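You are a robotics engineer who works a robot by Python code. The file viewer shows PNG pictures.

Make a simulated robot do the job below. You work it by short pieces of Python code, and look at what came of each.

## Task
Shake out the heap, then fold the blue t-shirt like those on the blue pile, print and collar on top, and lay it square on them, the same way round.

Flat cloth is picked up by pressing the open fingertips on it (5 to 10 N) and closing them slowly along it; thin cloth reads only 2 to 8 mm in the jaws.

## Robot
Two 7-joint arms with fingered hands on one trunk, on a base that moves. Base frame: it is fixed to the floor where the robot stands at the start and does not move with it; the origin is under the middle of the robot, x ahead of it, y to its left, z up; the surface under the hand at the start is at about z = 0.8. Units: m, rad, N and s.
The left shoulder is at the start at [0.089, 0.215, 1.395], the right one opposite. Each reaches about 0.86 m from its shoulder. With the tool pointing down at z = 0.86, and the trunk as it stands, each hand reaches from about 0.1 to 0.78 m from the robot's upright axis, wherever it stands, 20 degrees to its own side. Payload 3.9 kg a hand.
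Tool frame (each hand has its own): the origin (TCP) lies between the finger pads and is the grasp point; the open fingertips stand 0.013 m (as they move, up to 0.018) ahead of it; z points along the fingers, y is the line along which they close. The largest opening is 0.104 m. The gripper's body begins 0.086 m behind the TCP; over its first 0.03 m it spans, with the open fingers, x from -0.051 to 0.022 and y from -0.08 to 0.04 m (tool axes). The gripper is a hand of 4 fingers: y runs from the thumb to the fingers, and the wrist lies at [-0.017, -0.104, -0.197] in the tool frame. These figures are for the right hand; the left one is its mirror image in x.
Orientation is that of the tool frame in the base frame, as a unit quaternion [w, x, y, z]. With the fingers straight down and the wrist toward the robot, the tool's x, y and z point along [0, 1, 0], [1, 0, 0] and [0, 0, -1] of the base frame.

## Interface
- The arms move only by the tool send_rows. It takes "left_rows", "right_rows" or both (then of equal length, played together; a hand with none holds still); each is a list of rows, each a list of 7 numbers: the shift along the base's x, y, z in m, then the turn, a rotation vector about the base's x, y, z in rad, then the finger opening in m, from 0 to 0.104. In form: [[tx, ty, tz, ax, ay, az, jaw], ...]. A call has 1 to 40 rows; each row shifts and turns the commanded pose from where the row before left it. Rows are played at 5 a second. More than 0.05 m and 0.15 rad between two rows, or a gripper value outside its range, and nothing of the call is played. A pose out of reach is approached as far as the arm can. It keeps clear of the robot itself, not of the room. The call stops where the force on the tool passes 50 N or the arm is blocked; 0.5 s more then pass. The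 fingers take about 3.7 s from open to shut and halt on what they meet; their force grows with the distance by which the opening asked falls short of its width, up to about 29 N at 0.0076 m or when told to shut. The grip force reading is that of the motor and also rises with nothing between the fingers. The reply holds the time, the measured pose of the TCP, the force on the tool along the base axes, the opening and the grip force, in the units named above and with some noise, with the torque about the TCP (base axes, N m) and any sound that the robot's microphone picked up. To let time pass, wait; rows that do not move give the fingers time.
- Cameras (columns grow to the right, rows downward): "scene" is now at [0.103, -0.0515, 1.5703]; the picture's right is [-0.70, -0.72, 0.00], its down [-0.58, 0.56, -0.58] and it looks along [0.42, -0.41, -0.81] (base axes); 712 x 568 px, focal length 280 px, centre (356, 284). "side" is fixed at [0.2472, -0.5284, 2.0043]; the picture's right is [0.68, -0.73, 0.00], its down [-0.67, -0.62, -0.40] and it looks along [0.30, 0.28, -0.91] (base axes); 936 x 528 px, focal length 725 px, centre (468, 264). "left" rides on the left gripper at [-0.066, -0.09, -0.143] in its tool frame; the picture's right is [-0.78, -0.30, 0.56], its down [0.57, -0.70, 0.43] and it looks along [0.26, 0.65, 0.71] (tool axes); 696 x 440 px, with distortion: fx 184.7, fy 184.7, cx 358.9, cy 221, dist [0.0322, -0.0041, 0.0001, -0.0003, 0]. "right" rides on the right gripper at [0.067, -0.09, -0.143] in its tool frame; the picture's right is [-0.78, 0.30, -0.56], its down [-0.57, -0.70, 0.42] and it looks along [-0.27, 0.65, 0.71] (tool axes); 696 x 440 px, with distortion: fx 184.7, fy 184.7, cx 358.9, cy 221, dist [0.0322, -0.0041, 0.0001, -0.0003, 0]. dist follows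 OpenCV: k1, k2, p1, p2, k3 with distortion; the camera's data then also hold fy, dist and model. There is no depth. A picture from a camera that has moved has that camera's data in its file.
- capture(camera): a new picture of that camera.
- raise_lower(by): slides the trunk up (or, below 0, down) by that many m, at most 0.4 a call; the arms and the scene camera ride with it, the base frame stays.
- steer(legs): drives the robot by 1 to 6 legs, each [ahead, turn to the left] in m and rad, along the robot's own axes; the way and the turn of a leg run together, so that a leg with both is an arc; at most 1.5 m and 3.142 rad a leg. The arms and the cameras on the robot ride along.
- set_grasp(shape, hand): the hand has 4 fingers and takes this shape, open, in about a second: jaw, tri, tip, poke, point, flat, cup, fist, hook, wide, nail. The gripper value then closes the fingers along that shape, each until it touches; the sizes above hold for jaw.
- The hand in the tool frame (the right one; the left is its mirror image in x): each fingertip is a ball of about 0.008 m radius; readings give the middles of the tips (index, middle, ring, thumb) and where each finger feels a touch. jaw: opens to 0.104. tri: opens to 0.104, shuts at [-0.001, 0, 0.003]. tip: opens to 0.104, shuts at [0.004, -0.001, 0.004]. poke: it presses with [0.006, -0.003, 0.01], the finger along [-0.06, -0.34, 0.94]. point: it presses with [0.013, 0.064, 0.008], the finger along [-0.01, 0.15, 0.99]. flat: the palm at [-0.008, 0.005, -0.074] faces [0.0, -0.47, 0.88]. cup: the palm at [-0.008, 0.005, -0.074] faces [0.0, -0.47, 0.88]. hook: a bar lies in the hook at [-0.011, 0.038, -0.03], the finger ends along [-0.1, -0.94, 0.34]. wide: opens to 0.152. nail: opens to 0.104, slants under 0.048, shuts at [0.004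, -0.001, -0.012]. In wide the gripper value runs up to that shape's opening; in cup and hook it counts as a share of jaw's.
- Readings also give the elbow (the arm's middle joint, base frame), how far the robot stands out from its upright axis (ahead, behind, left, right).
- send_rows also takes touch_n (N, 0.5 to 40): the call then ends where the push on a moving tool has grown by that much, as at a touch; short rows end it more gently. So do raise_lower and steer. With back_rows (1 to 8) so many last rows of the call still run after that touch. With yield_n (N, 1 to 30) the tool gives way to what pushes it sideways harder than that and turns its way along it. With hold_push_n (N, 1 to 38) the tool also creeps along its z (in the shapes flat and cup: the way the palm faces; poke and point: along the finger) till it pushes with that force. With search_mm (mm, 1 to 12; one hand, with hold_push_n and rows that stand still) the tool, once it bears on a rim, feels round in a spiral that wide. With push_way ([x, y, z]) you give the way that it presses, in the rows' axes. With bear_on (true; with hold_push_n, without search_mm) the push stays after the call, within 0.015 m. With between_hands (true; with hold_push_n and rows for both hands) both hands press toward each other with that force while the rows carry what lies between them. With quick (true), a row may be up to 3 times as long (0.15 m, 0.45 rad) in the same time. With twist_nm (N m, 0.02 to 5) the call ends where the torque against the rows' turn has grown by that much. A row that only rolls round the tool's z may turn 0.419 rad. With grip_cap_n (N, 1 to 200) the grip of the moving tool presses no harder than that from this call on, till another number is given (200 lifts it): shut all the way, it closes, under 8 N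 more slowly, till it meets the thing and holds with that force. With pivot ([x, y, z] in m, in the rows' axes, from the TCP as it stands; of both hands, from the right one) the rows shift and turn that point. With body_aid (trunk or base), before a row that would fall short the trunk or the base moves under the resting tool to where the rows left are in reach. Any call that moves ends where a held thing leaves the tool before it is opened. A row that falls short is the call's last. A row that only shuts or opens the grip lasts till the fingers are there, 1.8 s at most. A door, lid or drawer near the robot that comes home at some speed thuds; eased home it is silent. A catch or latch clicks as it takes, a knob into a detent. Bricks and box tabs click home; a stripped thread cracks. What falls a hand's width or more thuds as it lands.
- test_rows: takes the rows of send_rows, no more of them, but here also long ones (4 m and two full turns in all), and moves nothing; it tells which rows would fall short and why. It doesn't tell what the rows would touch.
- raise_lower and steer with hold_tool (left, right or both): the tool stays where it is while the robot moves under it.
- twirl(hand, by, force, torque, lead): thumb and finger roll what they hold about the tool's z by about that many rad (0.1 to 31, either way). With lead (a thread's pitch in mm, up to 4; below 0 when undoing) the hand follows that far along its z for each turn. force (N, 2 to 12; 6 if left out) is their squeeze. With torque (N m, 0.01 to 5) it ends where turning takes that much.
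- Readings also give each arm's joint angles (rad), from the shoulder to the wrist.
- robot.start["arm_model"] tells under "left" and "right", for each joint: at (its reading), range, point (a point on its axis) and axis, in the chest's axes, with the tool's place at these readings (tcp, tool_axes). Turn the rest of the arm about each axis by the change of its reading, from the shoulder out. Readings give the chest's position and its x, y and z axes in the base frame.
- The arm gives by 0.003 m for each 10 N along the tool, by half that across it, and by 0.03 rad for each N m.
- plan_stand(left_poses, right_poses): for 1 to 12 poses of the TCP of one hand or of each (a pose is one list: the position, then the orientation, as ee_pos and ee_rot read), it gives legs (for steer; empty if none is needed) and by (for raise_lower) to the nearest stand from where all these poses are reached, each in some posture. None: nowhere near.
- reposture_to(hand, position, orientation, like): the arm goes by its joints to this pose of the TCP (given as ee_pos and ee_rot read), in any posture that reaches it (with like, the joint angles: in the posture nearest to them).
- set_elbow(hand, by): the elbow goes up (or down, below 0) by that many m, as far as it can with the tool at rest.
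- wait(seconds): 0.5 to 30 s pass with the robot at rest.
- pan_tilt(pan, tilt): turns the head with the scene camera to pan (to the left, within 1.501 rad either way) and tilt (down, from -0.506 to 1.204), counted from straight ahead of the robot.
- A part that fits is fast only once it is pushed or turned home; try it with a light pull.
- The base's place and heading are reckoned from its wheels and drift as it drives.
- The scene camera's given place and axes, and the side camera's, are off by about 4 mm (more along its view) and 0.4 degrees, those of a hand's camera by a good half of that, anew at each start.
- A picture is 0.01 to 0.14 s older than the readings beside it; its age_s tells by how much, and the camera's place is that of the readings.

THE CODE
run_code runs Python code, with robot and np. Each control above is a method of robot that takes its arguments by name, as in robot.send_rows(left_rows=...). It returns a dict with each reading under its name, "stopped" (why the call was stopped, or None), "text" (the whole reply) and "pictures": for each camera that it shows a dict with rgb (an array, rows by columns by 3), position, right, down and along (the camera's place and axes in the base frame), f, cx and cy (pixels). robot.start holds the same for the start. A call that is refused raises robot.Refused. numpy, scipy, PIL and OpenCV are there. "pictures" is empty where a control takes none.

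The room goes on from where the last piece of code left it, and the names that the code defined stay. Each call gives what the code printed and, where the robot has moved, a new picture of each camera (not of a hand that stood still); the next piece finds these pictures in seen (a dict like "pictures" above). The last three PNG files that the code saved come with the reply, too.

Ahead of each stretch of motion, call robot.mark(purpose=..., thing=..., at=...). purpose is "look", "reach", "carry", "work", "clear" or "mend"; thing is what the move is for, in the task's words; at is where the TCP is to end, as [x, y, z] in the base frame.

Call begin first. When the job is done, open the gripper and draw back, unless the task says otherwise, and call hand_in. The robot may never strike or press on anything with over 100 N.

Request:
begin()

```text
The code runs in /workdir/runs/start0.
time_s: 0.0
left_ee_pos: [0.6048, -0.0996, 1.1629]
left_ee_rot: [-0.001, 0.706, 0.708, -0.002]
left_force: [0.0, 0.0, 0.0]
left_ft_torque: [0.0, 0.0, 0.0]
left_gripper_width: 0.1037
left_gripper_force: 0.0
left_shape: jaw
left_fingertips: [[-0.0118, 0.0587, 0.003], [0.0113, 0.0601, 0.0044], [0.0355, 0.0602, 0.0008], [0.0005, -0.0603, 0.0008]]
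left_joint angles: [1.906, 0.463, -1.775, 1.292, -1.728, 1.021, -1.792]
left_elbow: [0.365, 0.206, 1.4862]
right_ee_pos: [0.3636, -0.3892, 1.055]
right_ee_rot: [-0.002, 0.708, 0.706, -0.001]
right_force: [0.0, 0.0, 0.0]
right_ft_torque: [0.0, 0.0, 0.0]
right_gripper_width: 0.1037
right_gripper_force: 0.1
right_shape: jaw
right_fingertips: [[0.0127, 0.0589, 0.004], [-0.0113, 0.0603, 0.0038], [-0.0348, 0.0583, 0.0], [0.0004, -0.0595, 0.0019]]
right_joint angles: [-0.696, 0.73, 0.281, 2.492, 0.656, -1.122, 0.276]
right_elbow: [-0.088, -0.4081, 1.2038]
trunk travel left (down, up): [-0.821, 0.119]
robot x, y, heading: [0.0007, -0.0012, -0.001]
stands out: [0.68, 0.24, 0.29, 0.48]
chest position: [0.0004, -0.0003, 1.3687]
chest axes: [[1.0, 0.0, -0.0001], [0.0, 1.0, 0.0001], [0.0001, -0.0001, 1.0]]
head pan, tilt: [-0.77, 0.948]
at 0 s; pictures: scene, right, left, side
```

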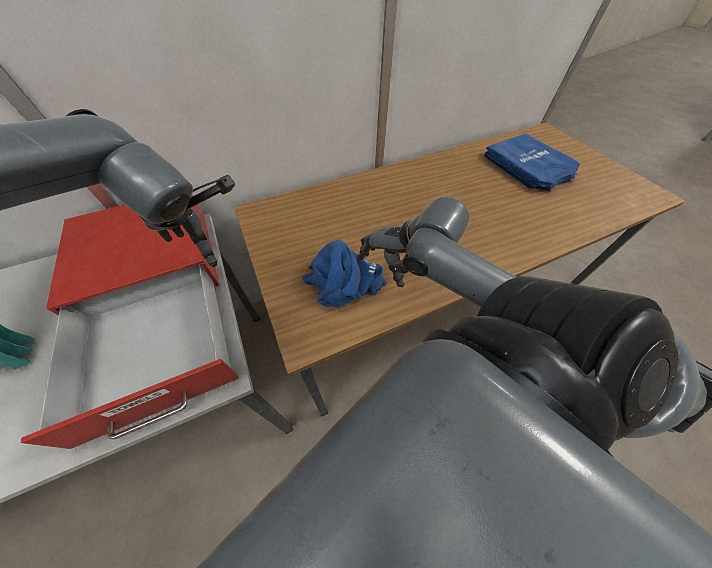

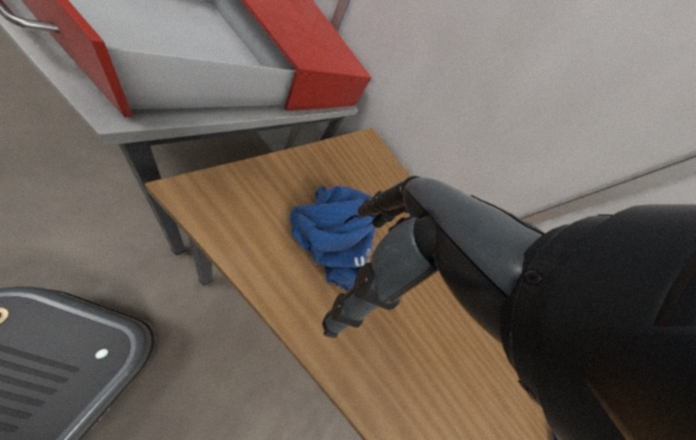

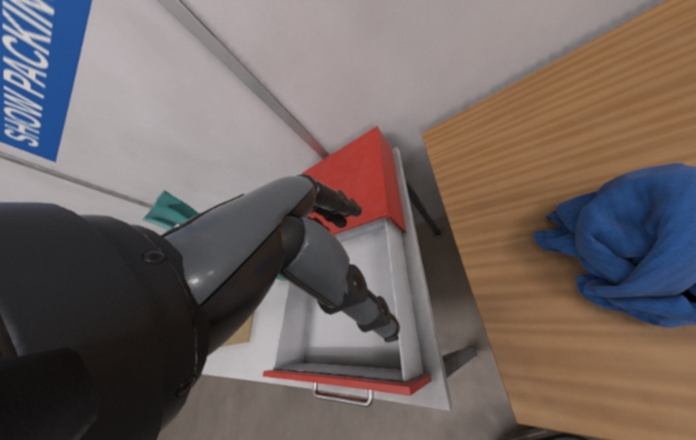

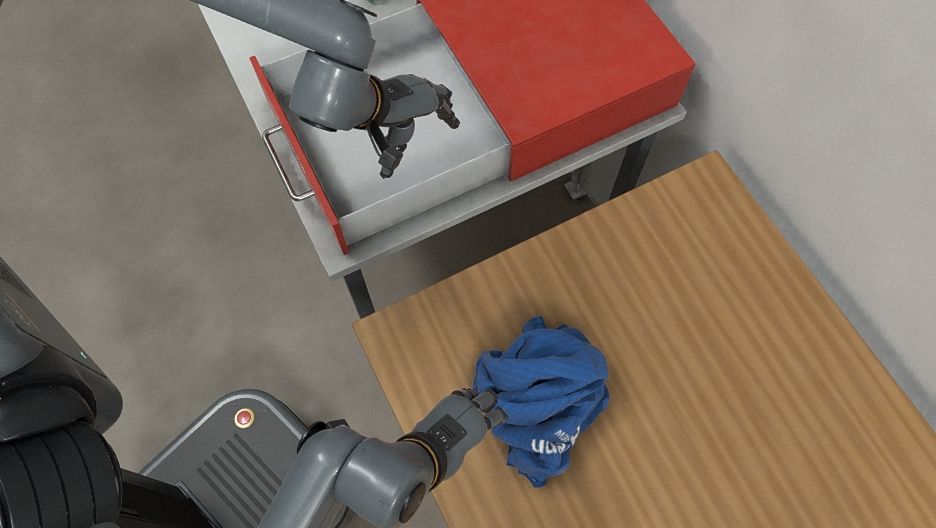

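```python
import numpy as np, cv2, json
from PIL import Image
S=robot.start
print(S.keys())
for k,v in S['pictures'].items():
    print(k,{a:(b if a!='rgb' else b.shape) for a,b in v.items()})
print(S['arm_model'])
def ray(p,u,v):
    if 'dist' in p and p['dist'] is not None:
        K=np.array([[p['f'],0,p['cx']],[0,p.get('fy',p['f']),p['cy']],[0,0,1.]])
        x,y=cv2.undistortPointsIter(np.array([[[u,v]]],float),K,np.array(p['dist'],float),None,None,(3,100,1e-9))[0,0]
    else:
        x=(u-p['cx'])/p['f'];y=(v-p['cy'])/p['f']
    d=np.array(p['along'])+x*np.array(p['right'])+y*np.array(p['down'])
    return np.array(p['position']),d/np.linalg.norm(d)
def onz(p,u,v,z=0.8):
    o,d=ray(p,u,v);return o+d*(z-o[2])/d[2]
def proj(p,X):
    X=np.atleast_2d(X)-np.array(p['position'])
    x=X@np.array(p['right']);y=X@np.array(p['down']);z=X@np.array(p['along'])
    x=x/z;y=y/z
    if 'dist' in p and p['dist'] is not None:
        k1,k2,p1,p2,k3=p['dist'];r2=x*x+y*y;f=1+k1*r2+k2*r2*r2+k3*r2**3
        x,y=x*f+2*p1*x*y+p2*(r2+2*x*x),y*f+p1*(r2+2*y*y)+2*p2*x*y
    return np.c_[p['cx']+p['f']*x,p['cy']+p.get('fy',p['f'])*y]
def tri(obs):
    A=np.zeros((3,3));b=np.zeros(3)
    for p,u,v in obs:
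        o,d=ray(p,u,v);M=np.eye(3)-np.outer(d,d);A+=M;b+=M@o
    X=np.linalg.solve(A,b)
    return X,[np.round(proj(p,X)[0]-[u,v],1) for p,u,v in obs]
P=S['pictures']
print(tri([(P['scene'],234,207),(P['side'],717,151),(P['left'],423,134),(P['right'],372,129)]))
print(tri([(P['scene'],288,373),(P['side'],353,324),(P['right'],146,183)]))
for uv in [(234,207),(288,373),(685,201),(546,123),(485,152),(526,134),(579,163),(549,190),(340,275)]:
    print(uv,onz(P['scene'],*uv))
def crop(p,box,s,name):
    im=Image.fromarray(p['rgb']).crop(box);im=im.resize((int(im.width*s),int(im.height*s)),Image.LANCZOS);im.save(name)
crop(P['scene'],(470,115,600,205),8,'a.png')
crop(P['side'],(440,290,650,510),4,'b.png')
```

```text
dict_keys(['stopped', 'text', 'time_s', 'left_ee_pos', 'left_ee_rot', 'left_force', 'left_ft_torque', 'left_gripper_width', 'left_gripper_force', 'left_shape', 'left_fingertips', 'left_joint angles', 'left_elbow', 'right_ee_pos', 'right_ee_rot', 'right_force', 'right_ft_torque', 'right_gripper_width', 'right_gripper_force', 'right_shape', 'right_fingertips', 'right_joint angles', 'right_elbow', 'trunk travel left (down, up)', 'robot x, y, heading', 'stands out', 'chest position', 'chest axes', 'head pan, tilt', 'pictures', 'arm_model'])
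scene {'position': array([ 0.103 , -0.0515,  1.5703]), 'right': array([-0.6956, -0.7184,  0.    ]), 'down': array([-0.5833,  0.5648, -0.5838]), 'along': array([ 0.4194, -0.4061, -0.8119]), 'f': 280.0, 'cx': 356.0, 'cy': 284.0, 'age_s': 0.039, 'rgb': (568, 712, 3)}
right {'position': array([ 0.2744, -0.3219,  1.2001]), 'right': array([ 0.2957, -0.7779,  0.5544]), 'down': array([-0.7055, -0.5691, -0.4224]), 'along': array([ 0.6441, -0.2662, -0.7171]), 'f': 184.7, 'cx': 358.9, 'cy': 221.0, 'fy': 184.7, 'dist': array([ 0.0322, -0.0041,  0.0001, -0.0003,  0.    ]), 'model': 'radial', 'age_s': 0.044, 'rgb': (440, 696, 3)}
left {'position': array([ 0.5149, -0.1667,  1.3079]), 'right': array([-0.2969, -0.777 , -0.5551]), 'down': array([-0.7035,  0.5711, -0.4231]), 'along': array([ 0.6457,  0.2648, -0.7161]), 'f': 184.7, 'cx': 358.9, 'cy': 221.0, 'fy': 184.7, 'dist': array([ 0.0322, -0.0041,  0.0001, -0.0003,  0.    ]), 'model': 'radial', 'age_s': 0.021, 'rgb': (440, 696, 3)}
side {'position': array([ 0.2472, -0.5284,  2.0043]), 'right': array([ 0.6817, -0.7316,  0.    ]), 'down': array([-0.669 , -0.6234, -0.4048]), 'along': array([ 0.2962,  0.276 , -0.9144]), 'f': 725.3, 'cx': 468.0, 'cy': 264.0, 'age_s': 0.033, 'rgb': (528, 936, 3)}
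{'left': {'at': [1.9052, 0.46321, -1.77448, 1.29189, -1.72857, 1.02084, -1.79298], 'range': [[-1.15192, 2.96706], [-0.40143, 2.56563], [-2.56563, 2.56563], [0.03491, 2.51327], [-2.86234, 2.86234], [-2.00713, 2.00713], [-3.00197, 3.00197]], 'point': [[0.0698, 0.1537, 0.0001], [0.0892, 0.2152, 0.0261], [0.1701, 0.2204, 0.0571], [0.3652, 0.2061, 0.117], [0.4408, 0.1244, 0.0976], [0.5005, -0.0821, -0.0087], [0.5335, -0.0822, -0.0527]], 'axis': [[0.0, -0.9554, -0.2954], [-0.3283, -0.279, 0.9024], [-0.932, -0.0596, -0.3575], [0.2904, 0.4671, -0.8351], [-0.465, 0.8317, 0.3035], [0.7803, 0.2231, 0.5842], [-0.5996, 0.0012, 0.8003]], 'slides': [False, False, False, False, False, False, False], 'tcp': [0.6045, -0.0993, -0.2055], 'tool_axes': [[-0.0015, 1.0, -0.0026], [1.0, 0.0015, -0.0028], [-0.0028, -0.0027, -1.0]]}, 'right': {'at': [-0.69674, 0.7299, 0.28117, 2.49198, 0.65712, -1.12277, 0.27489], 'range': [[-1.15192, 2.96706], [-0.40143, 2.56563], [-2.56563, 2.56563], [0.03491, 2.51327], [-2.86234, 2.86234], [-2.00713, 2.00713], [-3.00197, 3.00197]], 'point': [[0.0698, -0.1533, 0.0001], [0.0566, -0.2214, 0.0047], [0.006, -0.2739, -0.0424], [-0.0878, -0.408, -0.1651], [0.0251, -0.402, -0.1662], [0.2596, -0.4055, -0.1163], [0.2925, -0.4056, -0.1603]], 'axis': [[0.0, -0.9553, 0.2957], [-0.7671, 0.1897, 0.6129], [-0.5832, -0.6043, -0.5429], [0.044, -0.6908, 0.7217], [0.9551, 0.241, 0.1725], [0.2139, -0.9633, 0.162], [0.5986, -0.0018, -0.801]], 'slides': [False, False, False, False, False, False, False], 'tcp': [0.3633, -0.3889, -0.3132], 'tool_axes': [[0.0037, 1.0, 0.0006], [1.0, -0.0037, -0.004], [-0.004, 0.0006, -1.0]]}}
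(array([ 1.14896123, -0.35478213,  0.79511904]), [array([ 2.2, -0.3]), array([-0. , -0.4]), array([-1.9,  0.7]), array([-0.2, -0.2])])
(array([ 0.41788331, -0.09282238,  0.79598893]), [array([-0.2, -0.8]), array([-0. , -1.2]), array([-1.4,  1.8])])
(234, 207) [ 1.14711641 -0.34526411  0.8       ]
(288, 373) [ 0.4141622  -0.09173904  0.8       ]
(685, 201) [-0.16832619 -1.76085093  0.8       ]
(546, 123) [ 0.56041505 -2.02223109  0.8       ]
(485, 152) [ 0.6396773  -1.49159988  0.8       ]
(526, 134) [ 0.58071034 -1.81824838  0.8       ]
(579, 163) [ 0.26469977 -1.73401333  0.8       ]
(549, 190) [ 0.27278467 -1.41584847  0.8       ]
(340, 275) [ 0.56713844 -0.42367014  0.8       ]
at 0 s; pictures: a.png, b.png
```

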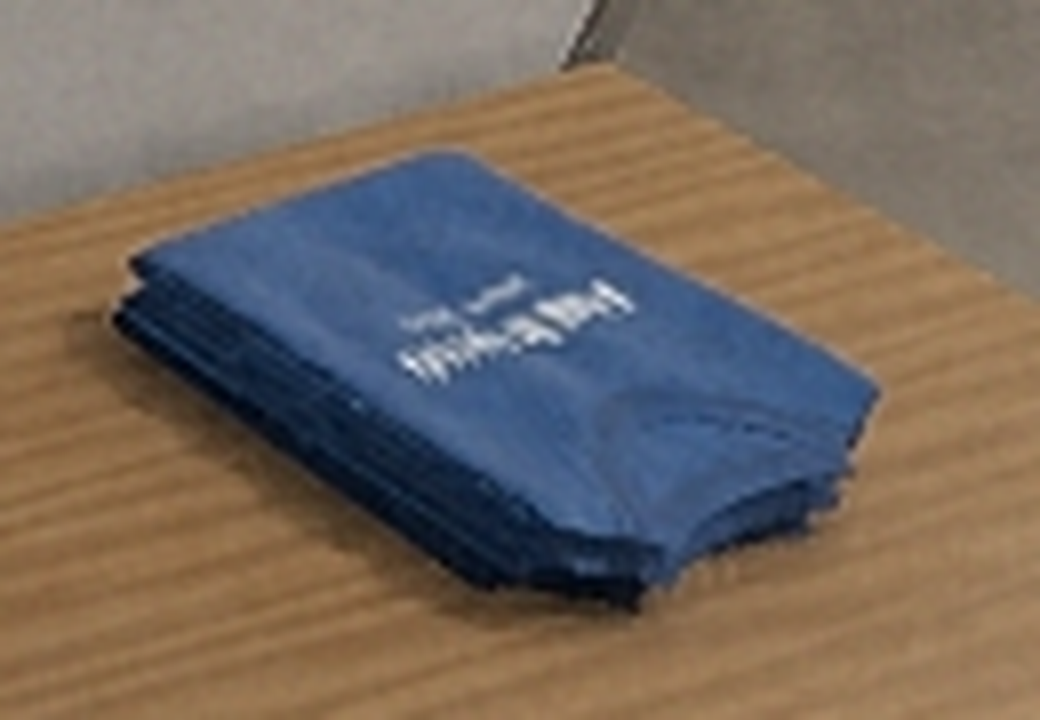

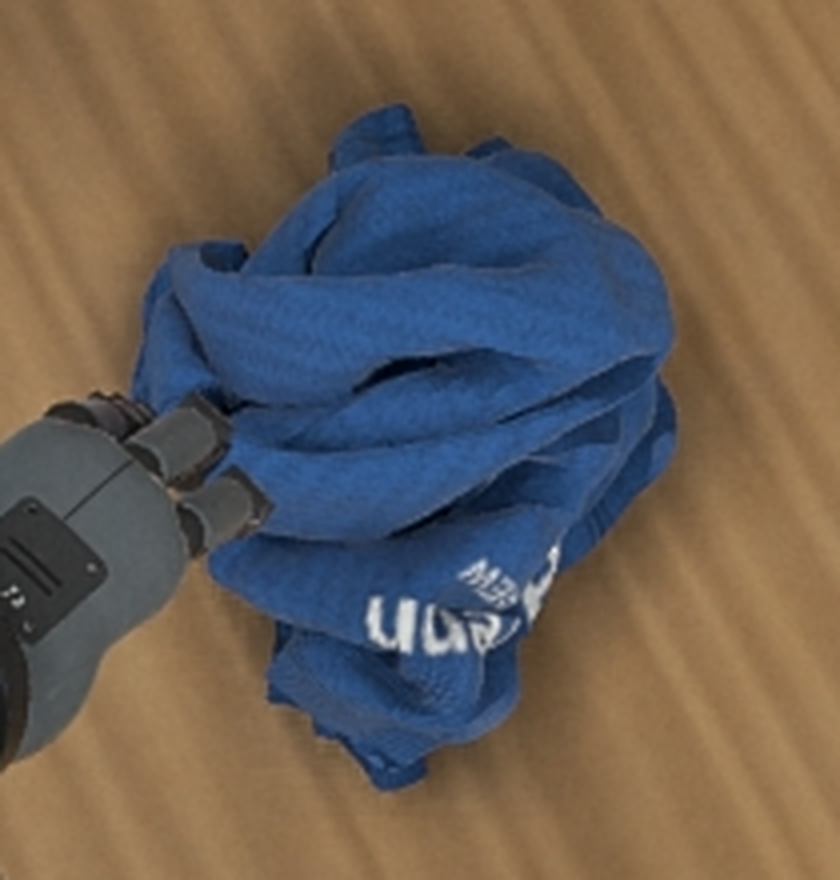

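```python
ZT=0.796
A=onz(P['side'],353,324,ZT);B=onz(P['side'],717,151,ZT);C=onz(P['scene'],685,201,ZT);D=onz(P['scene'],546,123,ZT);E=onz(P['side'],448,527,ZT);F=onz(P['side'],935,426,ZT)
print(A,B,C,D,E,F)
for p,q in [(A,B),(A,C),(B,D),(C,D),(A,E),(B,F)]:
    d=q-p;print(np.linalg.norm(d),np.arctan2(d[1],d[0]))
TH=-0.340
ea=np.array([np.cos(TH),np.sin(TH),0]);eb=np.array([-np.sin(TH),np.cos(TH),0]);ez=np.array([0,0,1.])
O=np.array([A[0],A[1],0])
def T2W(a,b,z): return O+a*ea+b*eb+z*ez
def W2T(X): 
    d=np.array(X)-O;return np.array([d@ea,d@eb,d[2]])
def top(p,z=ZT,ar=(-0.15,0.85),br=(-1.85,0.1),res=0.002,name=None,grid=0.1,o=None):
    aa=np.arange(ar[1],ar[0],-res);bb=np.arange(br[1],br[0],-res)
    Aa,Bb=np.meshgrid(aa,bb,indexing='ij')
    X=(O if o is None else o)+Aa[...,None]*ea+Bb[...,None]*eb+z*ez
    uv=proj(p,X.reshape(-1,3)).reshape(*Aa.shape,2).astype(np.float32)
    beh=((X-p['position'])@p['along'])<0.02
    uv[beh]=-10
    im=cv2.remap(p['rgb'],uv[...,0],uv[...,1],cv2.INTER_CUBIC)
    if grid:
        ov=im.copy()
        for a in np.arange(np.ceil(ar[0]/grid)*grid,ar[1],grid):
            r=int(round((ar[1]-a)/res));cv2.line(ov,(0,r),(im.shape[1],r),(255,255,0),1)
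        for b in np.arange(np.ceil(br[0]/grid)*grid,br[1],grid):
            c=int(round((br[1]-b)/res));cv2.line(ov,(c,0),(c,im.shape[0]),(255,255,0),1)
        im=cv2.addWeighted(im,0.8,ov,0.2,0)
        for a in np.arange(np.ceil(ar[0]/grid)*grid,ar[1],grid):
            r=int(round((ar[1]-a)/res));cv2.putText(im,'%.2f'%a,(2,r-2),0,0.4,(255,255,255),1)
        for b in np.arange(np.ceil(br[0]/grid)*grid,br[1],grid):
            c=int(round((br[1]-b)/res));cv2.putText(im,'%.2f'%b,(c+2,12),0,0.4,(255,255,255),1)
    if name: Image.fromarray(im).save(name)
    return im
top(P['scene'],name='a.png');top(P['side'],ar=(-0.6,0.85),br=(-1.2,0.4),name='b.png')
top(P['scene'],z=0.84,ar=(0.1,0.7),br=(-1.8,-1.15),res=0.0008,name='c.png',grid=0.05)
print(W2T([0,0,0]))
```

```text
[ 0.41644642 -0.09444548  0.796     ] [ 1.14769186 -0.35529978  0.796     ] [-0.16973513 -1.76972721  0.796     ] [ 0.56279031 -2.03246466  0.796     ] [ 0.28684396 -0.44855497  0.796     ] [ 0.95151301 -0.93039499  0.796     ]
0.7763793218021311 -0.34265423149627616
1.7748739917079799 -1.9073823101782867
1.776229678334331 -1.9063519679545902
0.778218792981154 -0.3443807561659249
0.3770813240636647 -1.9216493386599343
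0.6076352882709863 -1.8995421226929956
[-0.42410316 -0.04984059  0.        ]
at 0 s; pictures: a.png, b.png, c.png
```

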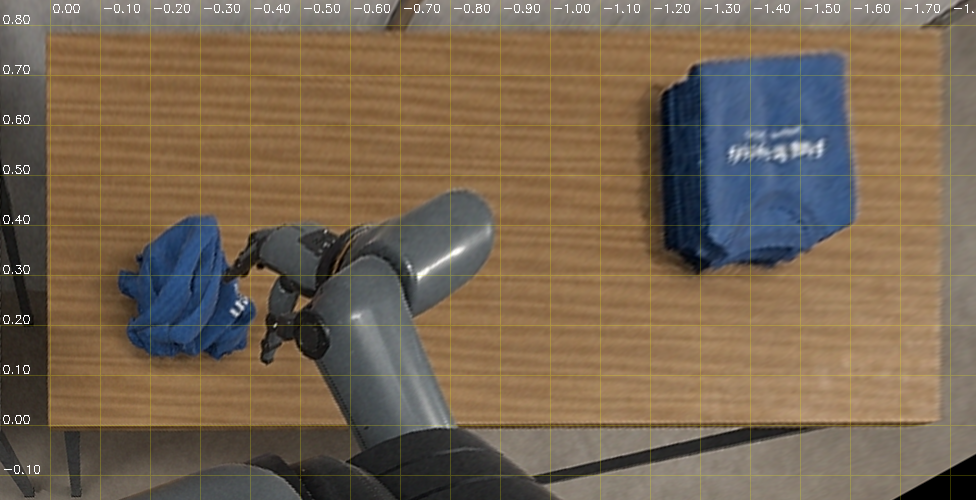

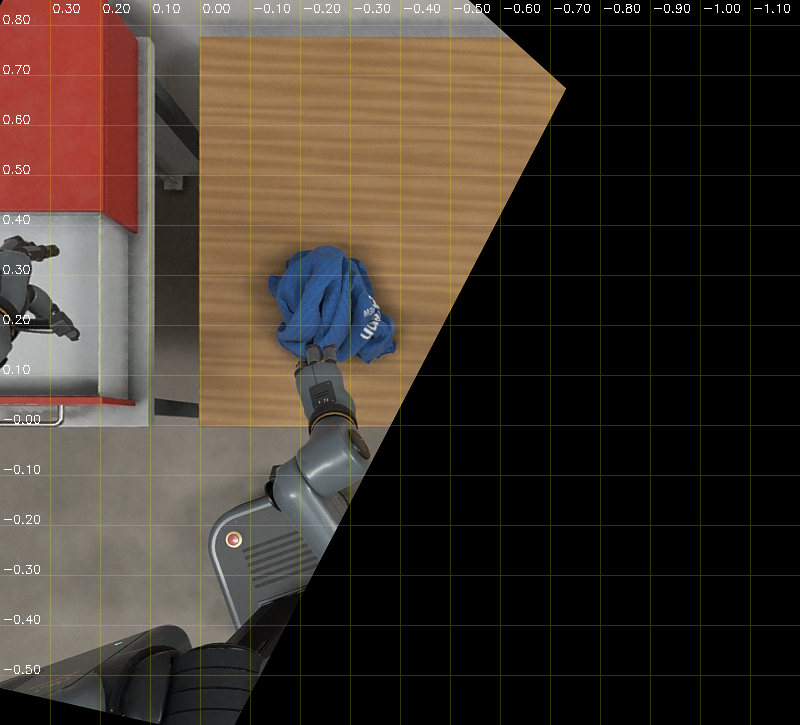

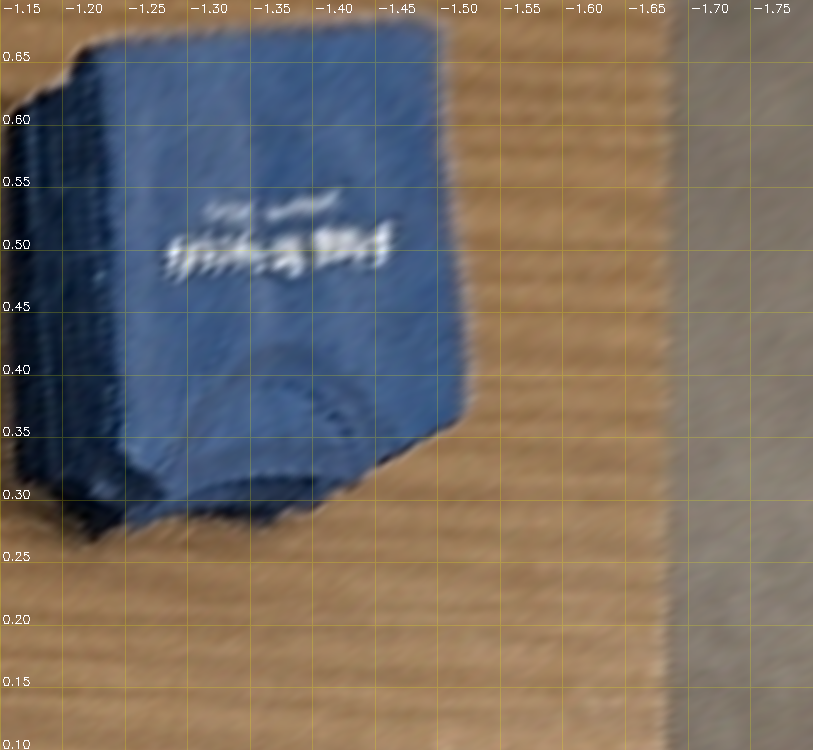

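```python
print('button',tri([(P['side'],243,417),(P['right'],2,316)]))
for uv in [(250,389),(215,400),(145,465),(305,425)]:
    print(uv,onz(P['side'],*uv,0.22))
for uv in [(152,335),(130,310),(20,288),(80,435)]:
    print(uv,onz(P['right'],*uv,0.22))
print('leg foot',W2T(onz(P['scene'],324,414,0)), W2T(onz(P['right'],205,283,0)))
print('print',tri([(P['side'],541,447),(P['right'],358,262),(P['scene'],371,268)]))
crop(P['scene'],(285,225,415,320),7,'a.png')
crop(P['right'],(270,170,400,300),7,'b.png')
crop(P['left'],(520,150,696,340),5,'c.png')
from scipy.spatial.transform import Rotation as Rot
def q2R(q): return Rot.from_quat([q[1],q[2],q[3],q[0]])
def R2q(R):
    q=R.as_quat();return [q[3],q[0],q[1],q[2]]
R0=Rot.from_matrix(np.array([[0,1,0],[1,0,0],[0,0,-1.]]).T)
for x in (0.75,0.8,0.85,0.9,0.95):
  for tilt in (0,0.4):
    R=Rot.from_rotvec([0,-tilt,0])*R0
    r=robot.plan_stand(left_poses=[[x,0.25,0.80]+R2q(R)])
    print(x,tilt,r['text'] if r else r)
```

```text
button (array([0.13720614, 0.19206585, 0.06380235]), [array([-0. ,  0.2]), array([ 0.1, -0.2])])
(250, 389) [0.2037014  0.17587343 0.22      ]
(215, 400) [0.1264189  0.21808215 0.22      ]
(145, 465) [-0.08787304  0.21732268  0.22      ]
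(305, 425) [0.23742037 0.00823747 0.22      ]
(152, 335) [ 0.21625087 -0.17553447  0.22      ]
(130, 310) [ 0.2535761  -0.07529255  0.22      ]
(20, 288) [0.21640588 0.15406437 0.22      ]
(80, 435) [ 0.00243577 -0.21300326  0.22      ]
leg foot [ 0.03183171 -0.03819102  0.        ] [ 0.03539342 -0.05290546  0.        ]
print (array([ 0.46809132, -0.47658307,  0.87747589]), [array([ 0.6, -2.6]), array([ 0.3, -0.2]), array([1.2, 0.7])])
0.75 0 legs: [[0.15, 0.0]]
by: -0.1
0.75 0.4 legs: []
by: -0.3
0.8 0 legs: [[0.15, 0.0]]
by: -0.2
0.8 0.4 legs: [[0.075, 0.0]]
by: -0.3
0.85 0 legs: [[0.0, 0.464], [0.1677, 0.0], [0.0, -0.464]]
by: -0.3
0.85 0.4 legs: [[0.15, 0.0]]
by: -0.2
0.9 0 legs: [[0.0, 0.588], [0.2704, 0.0], [0.0, -0.588]]
by: -0.3
0.9 0.4 legs: [[0.15, 0.0]]
by: -0.3
0.95 0 legs: [[0.0, 0.588], [0.2704, 0.0], [0.0, -0.85]]
by: -0.3
0.95 0.4 legs: [[0.15, 0.0], [0.0, -0.262]]
by: -0.3
at 0 s; pictures: scene, side, a.png, b.png, c.png
```

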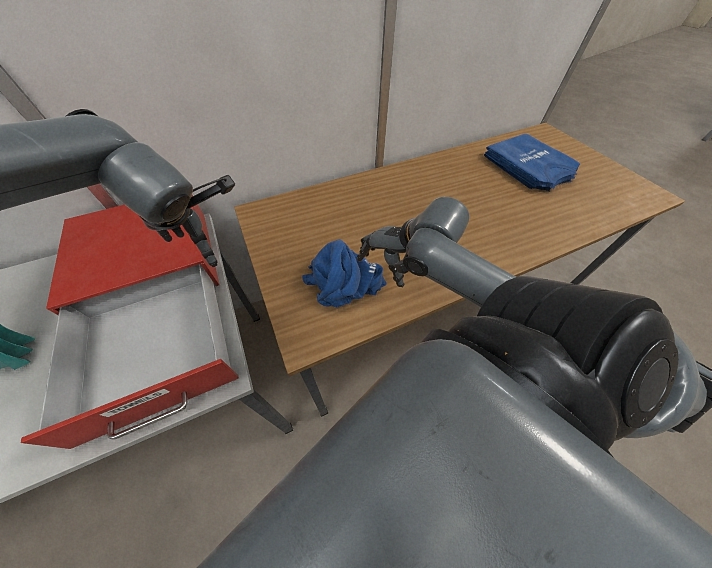

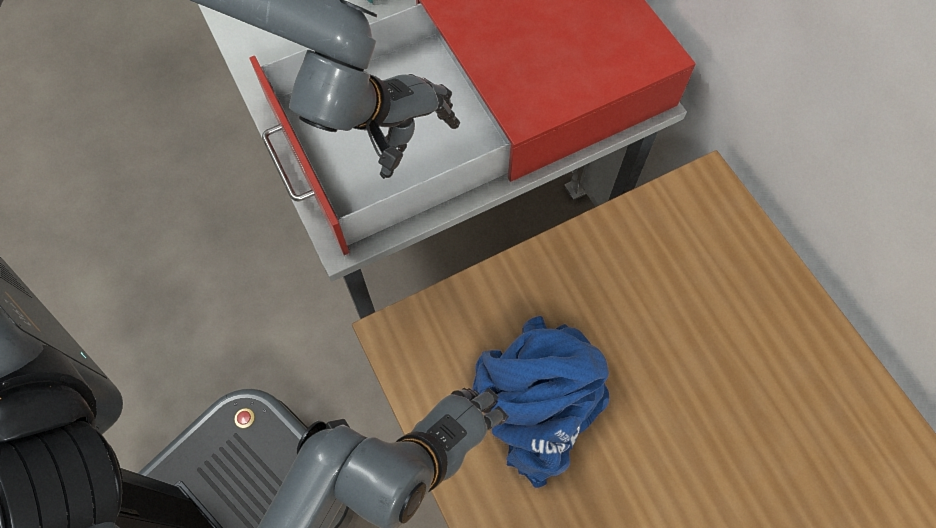

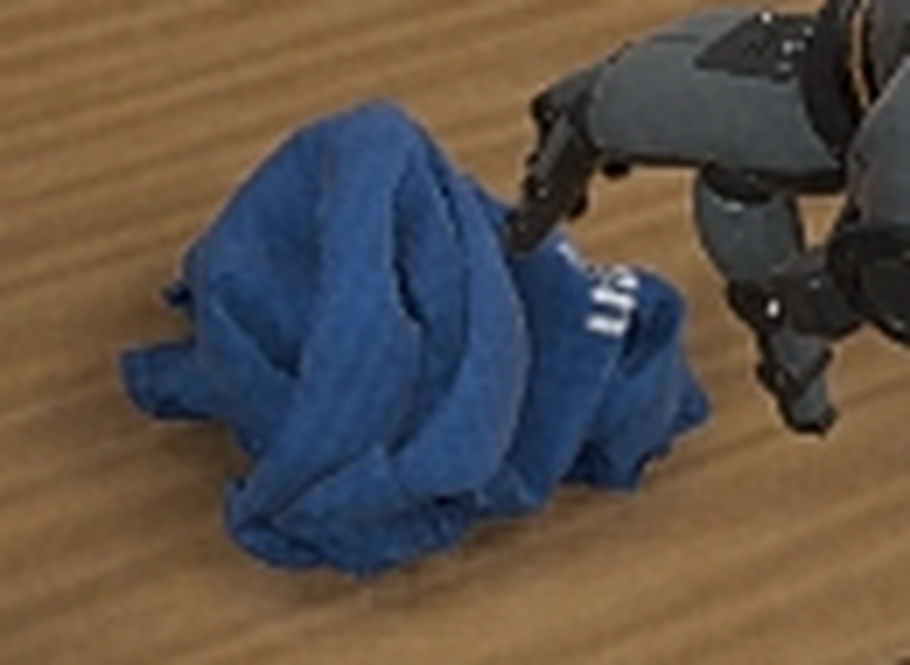

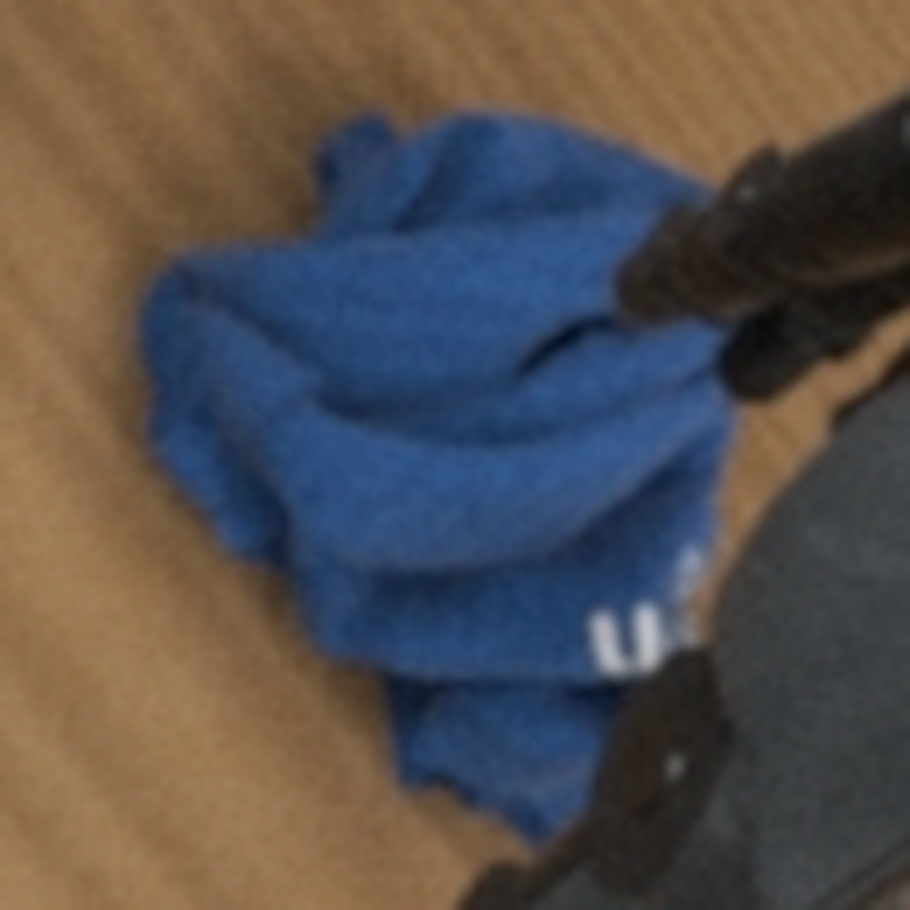

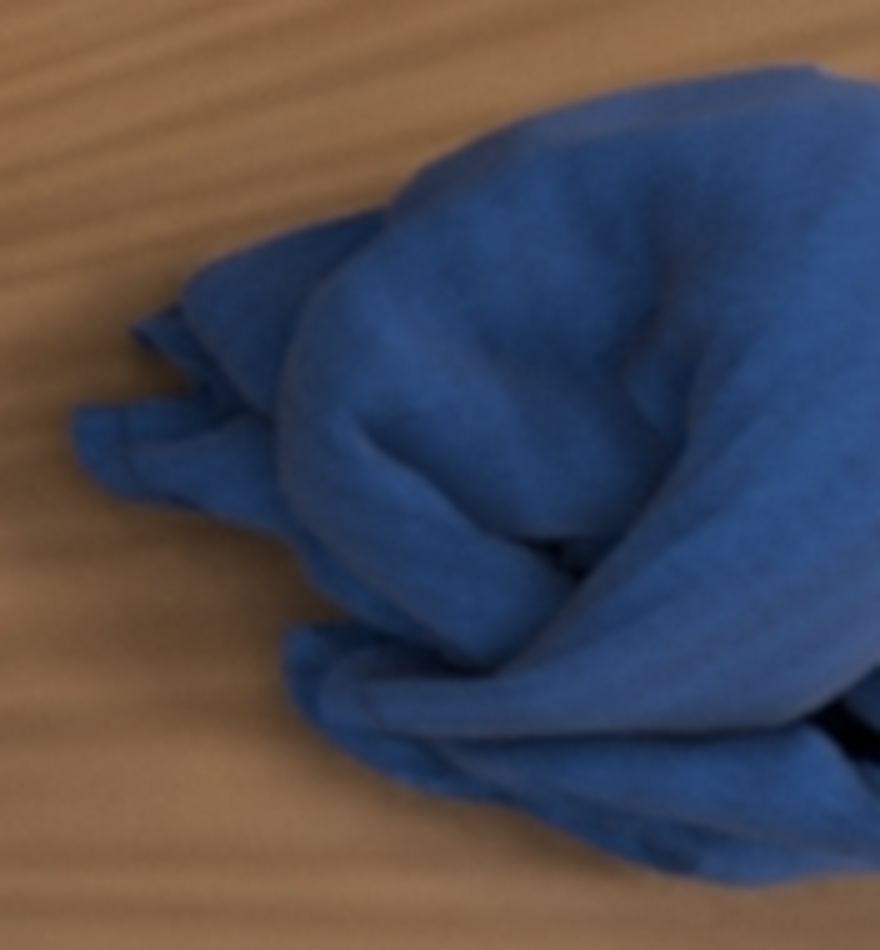

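```python
from scipy.optimize import least_squares
AM=S['arm_model']
def fk(h,q,full=False):
    m=AM[h];R=np.eye(3);t=np.zeros(3);pts=[]
    for i in range(7):
        p=np.array(m['point'][i]);ax=np.array(m['axis'][i]);ax=ax/np.linalg.norm(ax)
        pts.append(R@p+t)
        th=q[i]-m['at'][i];K=np.array([[0,-ax[2],ax[1]],[ax[2],0,-ax[0]],[-ax[1],ax[0],0]])
        Ri=np.eye(3)+np.sin(th)*K+(1-np.cos(th))*K@K
        t=t+R@(p-Ri@p);R=R@Ri
    pos=R@np.array(m['tcp'])+t;Rt=R@np.array(m['tool_axes']).T
    return (pos,Rt,np.array(pts)) if full else (pos,Rt)
def ik(h,pos,R,q0,w=0.003):
    lo,hi=np.array(AM[h]['range']).T;lo=lo+0.03;hi=hi-0.03
    q0=np.clip(q0,lo+1e-4,hi-1e-4)
    def f(q):
        p,Rt=fk(h,q);return np.r_[p-pos,0.3*Rot.from_matrix(Rt@R.T).as_rotvec(),w*(q-q0)]
    r=least_squares(f,q0,bounds=(lo,hi),max_nfev=60);e=f(r.x)
    return r.x,np.linalg.norm(e[:3]),np.linalg.norm(e[3:6])/0.3
def ori(yaw=0,pitch=0,roll=0):
    # pitch>0: fingers lean toward tool +y (away from the wrist); yaw about vertical
    return Rot.from_rotvec([0,0,yaw])*Rot.from_rotvec([0,-pitch,0])*Rot.from_rotvec([roll,0,0])*R0
qL=np.array(S['left_joint angles']);qR=np.array(S['right_joint angles'])
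for cz in (1.37,1.27,1.17,1.07,1.0):
  for pitch in (0,0.3,0.6):
    q=np.array([0.5,0.5,0,1.2,0,0,0]);best=0
    for x in np.arange(0.5,1.0,0.01):
        q,e,er=ik('left',np.array([x,0.3,0.80-cz]),ori(0,pitch).as_matrix(),q)
        if e<0.002 and er<0.01: best=x;qb=q
    print(cz,pitch,round(best,2),np.round(qb,2))
```

```text
1.37 0 0.69 [ 0.7   0.23 -0.25  0.43  0.4  -0.45  0.08]
1.37 0.3 0.71 [ 0.64  0.18 -0.14  0.38  0.24 -0.06  0.1 ]
1.37 0.6 0.7 [ 0.58  0.17 -0.23  0.31  0.42  0.38 -0.01]
1.27 0 0.76 [ 0.97  0.32 -0.62  0.31  0.79 -0.55  0.11]
1.27 0.3 0.79 [ 0.91  0.26 -0.44  0.26  0.57 -0.17  0.12]
1.27 0.6 0.79 [ 0.77  0.19 -0.12  0.32  0.32  0.17  0.02]
1.17 0 0.8 [ 1.12  0.36 -0.58  0.32  0.8  -0.72  0.09]
1.17 0.3 0.84 [ 1.07  0.34 -0.64  0.3   0.77 -0.33  0.16]
1.17 0.6 0.85 [ 0.94  0.24 -0.12  0.33  0.26 -0.    0.12]
1.07 0 0.82 [ 1.23  0.39 -0.38  0.37  0.65 -0.91  0.06]
1.07 0.3 0.87 [ 1.22  0.4  -0.7   0.32  0.88 -0.49  0.14]
1.07 0.6 0.89 [ 1.09  0.31 -0.22  0.35  0.38 -0.17  0.13]
1.0 0 0.83 [ 1.38  0.46 -0.68  0.34  0.94 -0.97  0.09]
1.0 0.3 0.88 [ 1.32  0.43 -0.63  0.32  0.85 -0.61  0.11]
1.0 0.6 0.91 [ 1.24  0.37 -0.48  0.29  0.63 -0.23  0.16]
at 0 s; pictures: none, as the robot has not moved
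```

```python
x0,y0,h0=S['robot x, y, heading']
tgt=T2W(-0.26,-0.60,0)
d=tgt[:2]-[x0,y0];h1=np.arctan2(d[1],d[0])
legs=[[0,float(h1-h0)],[float(np.linalg.norm(d)),0],[0,float(TH-h1)]]
print(legs)
robot.mark(purpose='reach',thing='heap (blue t-shirt)',at=list(map(float,T2W(0.17,-0.35,0.85))))
r=robot.steer(legs=legs);print(r['text'])
r=robot.pan_tilt(pan=0.0,tilt=0.9);print(r['stopped'])
LAST=r
```

```text
[[0, -1.6212407173044625], [0.5729496354380048, 0], [0, 1.2822407173044623]]
time_s: 10.6
left_ee_pos: [0.4762, -0.8874, 1.1628]
left_ee_rot: [-0.001, 0.83, 0.558, -0.002]
left_force: [-0.2, -0.1, -0.1]
left_ft_torque: [0.01, -0.03, 0.01]
left_gripper_width: 0.1037
left_gripper_force: 0.1
left_shape: jaw
left_fingertips: [[-0.0118, 0.0587, 0.003], [0.0113, 0.0601, 0.0044], [0.0355, 0.0602, 0.0008], [0.0005, -0.0603, 0.0008]]
left_joint angles: [1.904, 0.463, -1.773, 1.292, -1.73, 1.021, -1.794]
left_elbow: [0.3702, -0.514, 1.4848]
right_ee_pos: [0.1431, -1.0641, 1.0549]
right_ee_rot: [-0.002, 0.831, 0.556, 0.0]
right_force: [0.0, 0.0, 0.1]
right_ft_torque: [0.0, 0.02, -0.01]
right_gripper_width: 0.1037
right_gripper_force: 0.0
right_shape: jaw
right_fingertips: [[0.0127, 0.0589, 0.004], [-0.0113, 0.0603, 0.0038], [-0.0345, 0.0599, -0.0001], [0.0004, -0.0595, 0.0019]]
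right_joint angles: [-0.698, 0.73, 0.281, 2.494, 0.656, -1.122, 0.274]
right_elbow: [-0.2811, -0.911, 1.2041]
trunk travel left (down, up): [-0.821, 0.119]
robot x, y, heading: [-0.0466, -0.5652, -0.39]
stands out: [0.68, 0.24, 0.29, 0.48]
chest position: [-0.0462, -0.5671, 1.3687]
chest axes: [[0.9259, -0.3779, 0.0001], [0.3779, 0.9259, 0.0006], [-0.0004, -0.0005, 1.0]]
head pan, tilt: [-0.77, 0.948]
None
at 12 s; pictures: scene, right, left, side
```

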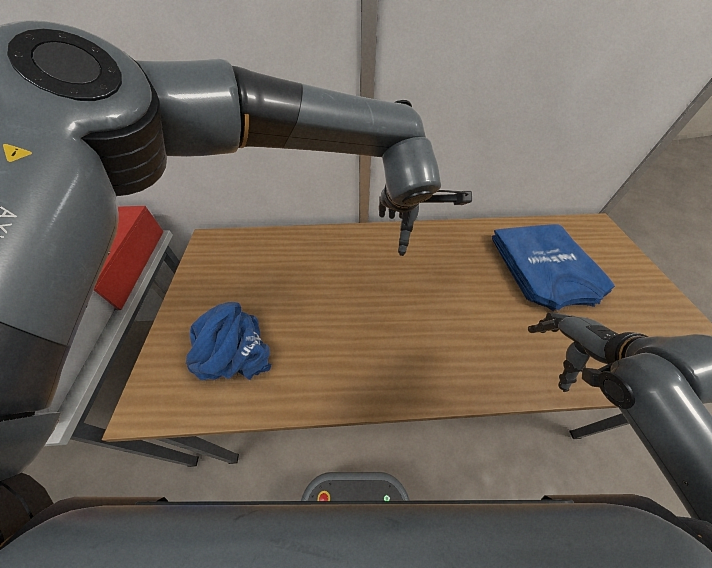

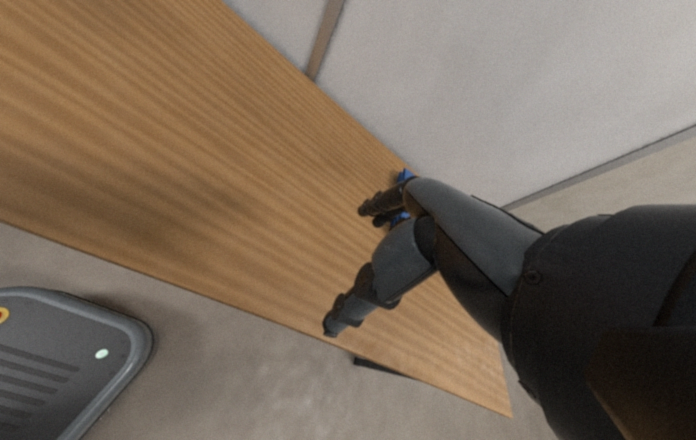

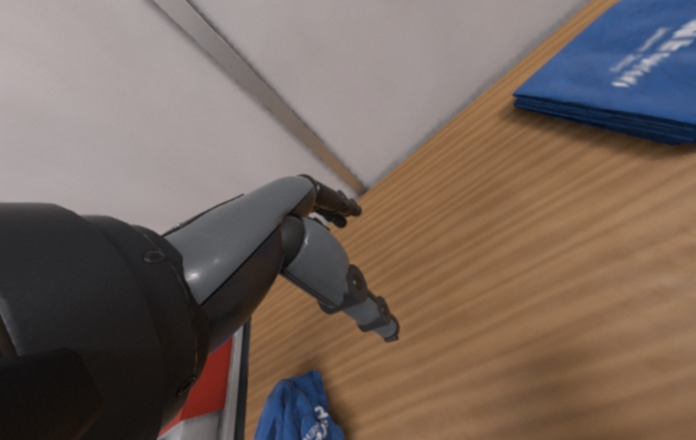

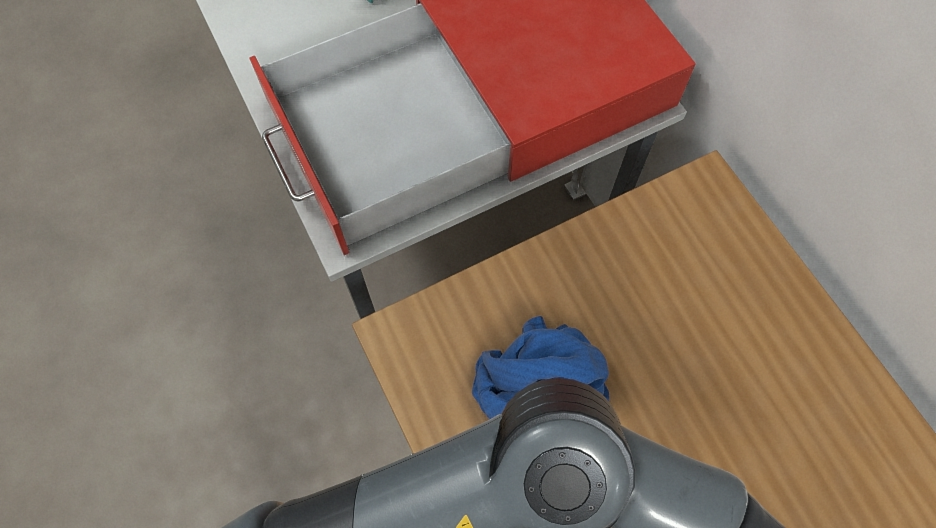

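```python
p=seen['scene'];print({a:b for a,b in p.items() if a!='rgb'})
for uv in [(103,440),(195,229),(605,213),(600,408),(350,425)]:
    print(uv,W2T(onz(p,*uv,ZT)))
print(W2T(LAST['chest position']),LAST['robot x, y, heading'])
crop(p,(175,290,285,390),8,'a.png')
crop(p,(480,210,630,320),7,'b.png')
crop(seen['left'],(490,0,696,160),5,'c.png')
P1=dict(seen)
```

```text
{'position': array([ 0.0713, -0.6143,  1.5738]), 'right': array([-0.3777, -0.9259,  0.    ]), 'down': array([-0.7259,  0.2962, -0.6208]), 'along': array([ 0.5748, -0.2344, -0.784 ]), 'f': 280.0, 'cx': 356.0, 'cy': 284.0, 'age_s': 0.032}
(103, 440) [0.00389371 0.01019355 0.796     ]
(195, 229) [0.78911756 0.02656125 0.796     ]
(605, 213) [ 0.81196966 -1.75589672  0.796     ]
(600, 408) [ 0.0184077  -1.25397096  0.796     ]
(350, 425) [ 0.00878203 -0.59751837  0.796     ]
[-0.27810564 -0.59930667  1.3685    ] [-0.0466, -0.5652, -0.391]
at 12 s; pictures: a.png, b.png, c.png
```

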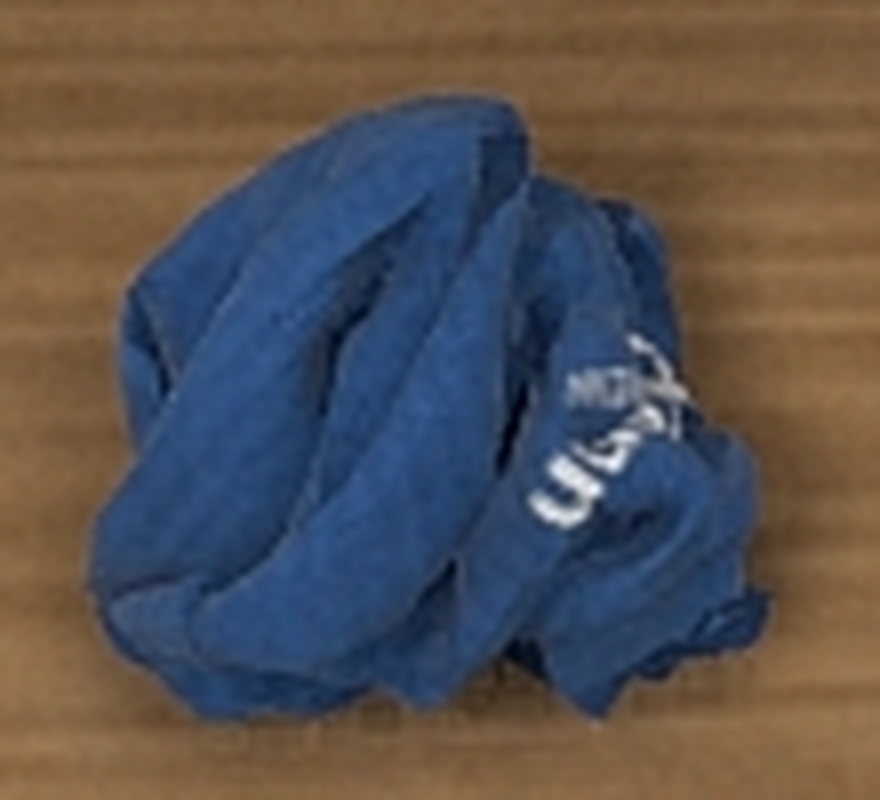

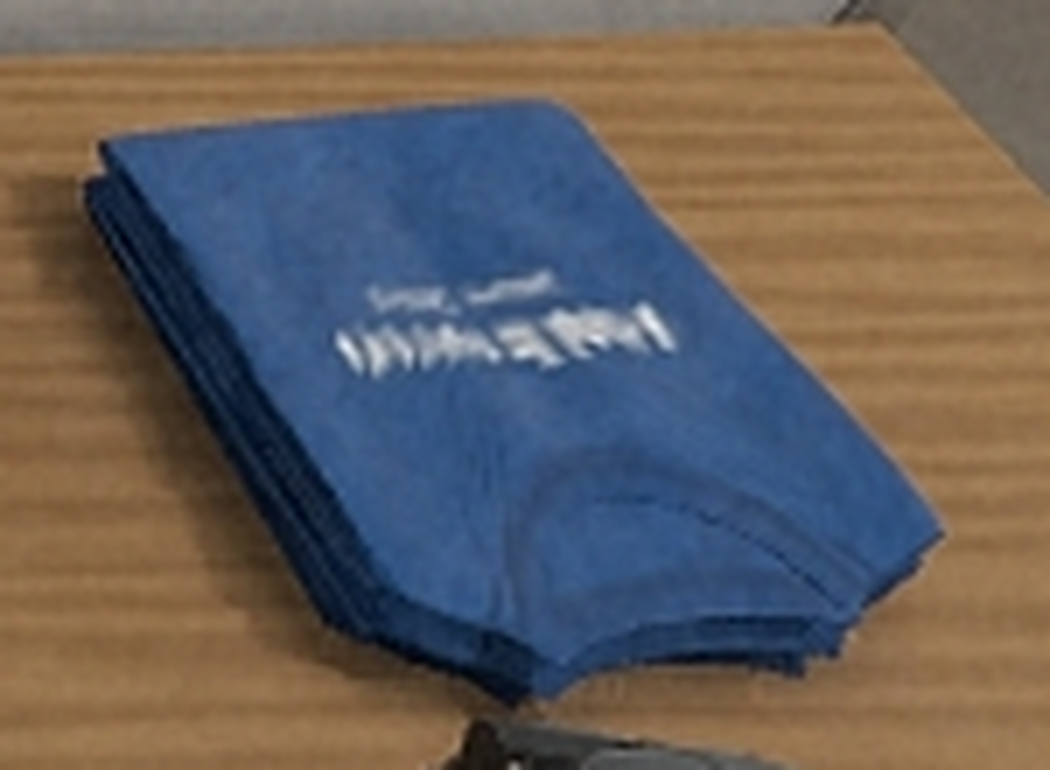

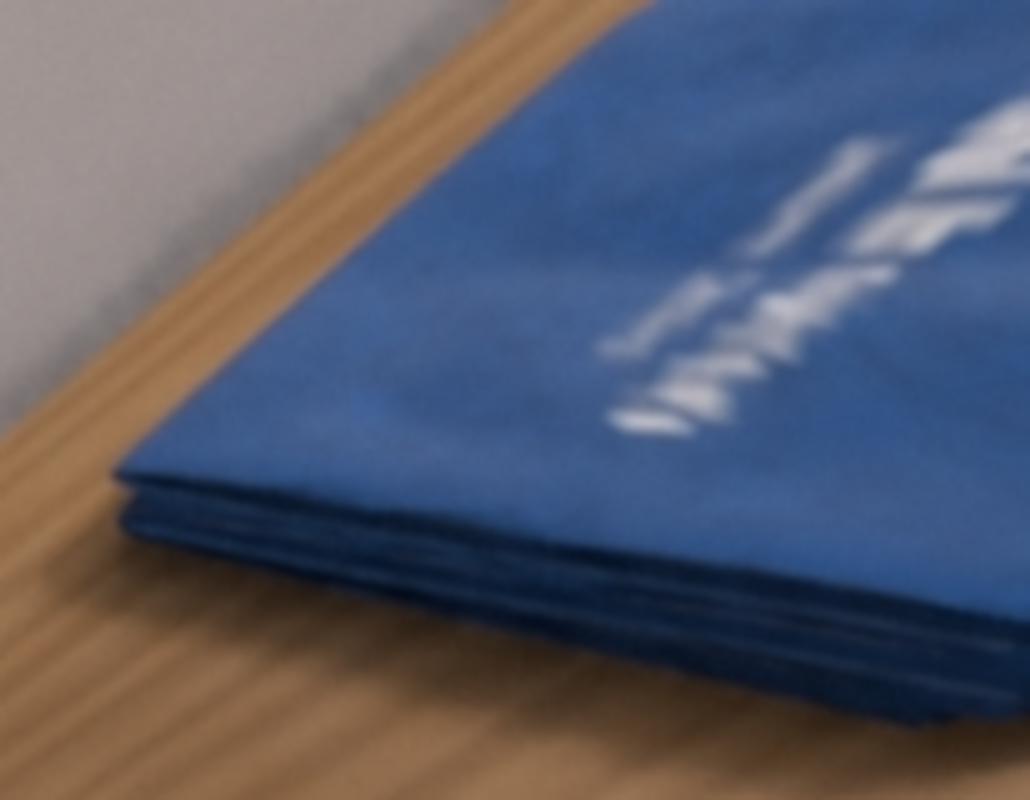

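```python
O0=O.copy();TH0=TH
def setframe(o,th):
    global O,TH,ea,eb
    O=np.array([o[0],o[1],0]);TH=th;ea=np.array([np.cos(TH),np.sin(TH),0]);eb=np.array([-np.sin(TH),np.cos(TH),0])
setframe(T2W(0.005,0.014,0),TH0+0.011)
def fixcam(p,o0=None,th0=None):
    o0=O0 if o0 is None else o0; th0=TH0 if th0 is None else th0
    Rz=Rot.from_rotvec([0,0,TH-th0]);q=dict(p)
    q['position']=Rz.apply(p['position']-o0)+O
    for k in('right','down','along'):q[k]=Rz.apply(p[k])
    return q
def T(obs):
    X,e=tri(obs);return np.round(W2T(X),3),e
ps=P1['scene'];pl=P1['left'];s0=fixcam(P['scene']);sd0=fixcam(P['side'])
print('far left top',T([(ps,480+100/7,210+140/7),(pl,490+113/5,472/5),(s0,470+133/8,115+260/8)]))
print('far left bottom',T([(ps,480+83/7,210+195/7),(pl,490+120/5,525/5),(s0,470+113/8,115+320/8)]))
print('far right top',T([(ps,480+555/7,210+100/7),(s0,470+455/8,115+150/8)]))
print('near right top',T([(ps,480+943/7,210+533/7),(s0,470+880/8,115+388/8)]))
print('near left neck',T([(ps,480+548/7,210+668/7),(s0,470+665/8,115+565/8)]))
print('lobe tip',T([(ps,175+765/8,290+600/8),(sd0,440+400/4,290+785/4),(s0,285+708/7,225+405/7)]))
print('lobe tip2',T([(ps,175+598/8,290+715/8),(sd0,440+272/4,290+695/4),(s0,285+635/7,225+488/7)]))
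print('n',T([(ps,175+565/8,290+500/8),(sd0,440+392/4,290+625/4),(s0,285+608/7,225+312/7)]))
top(ps,z=0.845,ar=(0.2,0.75),br=(-1.6,-1.1),res=0.0007,name='a.png',grid=0.05)
top(sd0,z=0.84,ar=(0.05,0.4),br=(-0.48,-0.1),res=0.0004,name='b.png',grid=0.05)
print(W2T(LAST['chest position']))
```

```text
far left top (array([ 0.65 , -1.214,  0.844]), [array([1.5, 0.1]), array([-3.5,  2.4]), array([ 0.6, -0.3])])
far left bottom (array([ 0.655, -1.224,  0.8  ]), [array([ 1.5, -0.2]), array([-3.6,  2.4]), array([ 0.7, -0.1])])
far right top (array([ 0.653, -1.464,  0.858]), [array([0. , 0.2]), array([-0.1, -0.1])])
near right top (array([ 0.351, -1.496,  0.85 ]), [array([-0.2, -0.3]), array([0.2, 0.2])])
near left neck (array([ 0.303, -1.298,  0.823]), [array([0.1, 0.1]), array([-0.1, -0.1])])
lobe tip (array([ 0.158, -0.391,  0.801]), [array([-0.6,  2.6]), array([ 2.4, -1.1]), array([-0. , -0.9])])
lobe tip2 (array([ 0.128, -0.337,  0.798]), [array([-0.6,  0.4]), array([ 1.2, -0.1]), array([0.2, 0.1])])
n (array([ 0.172, -0.342,  0.877]), [array([-0.3,  0.1]), array([ 0.9, -1.1]), array([0.6, 0.3])])
[-0.28983475 -0.61015546  1.3685    ]
at 12 s; pictures: a.png, b.png
```

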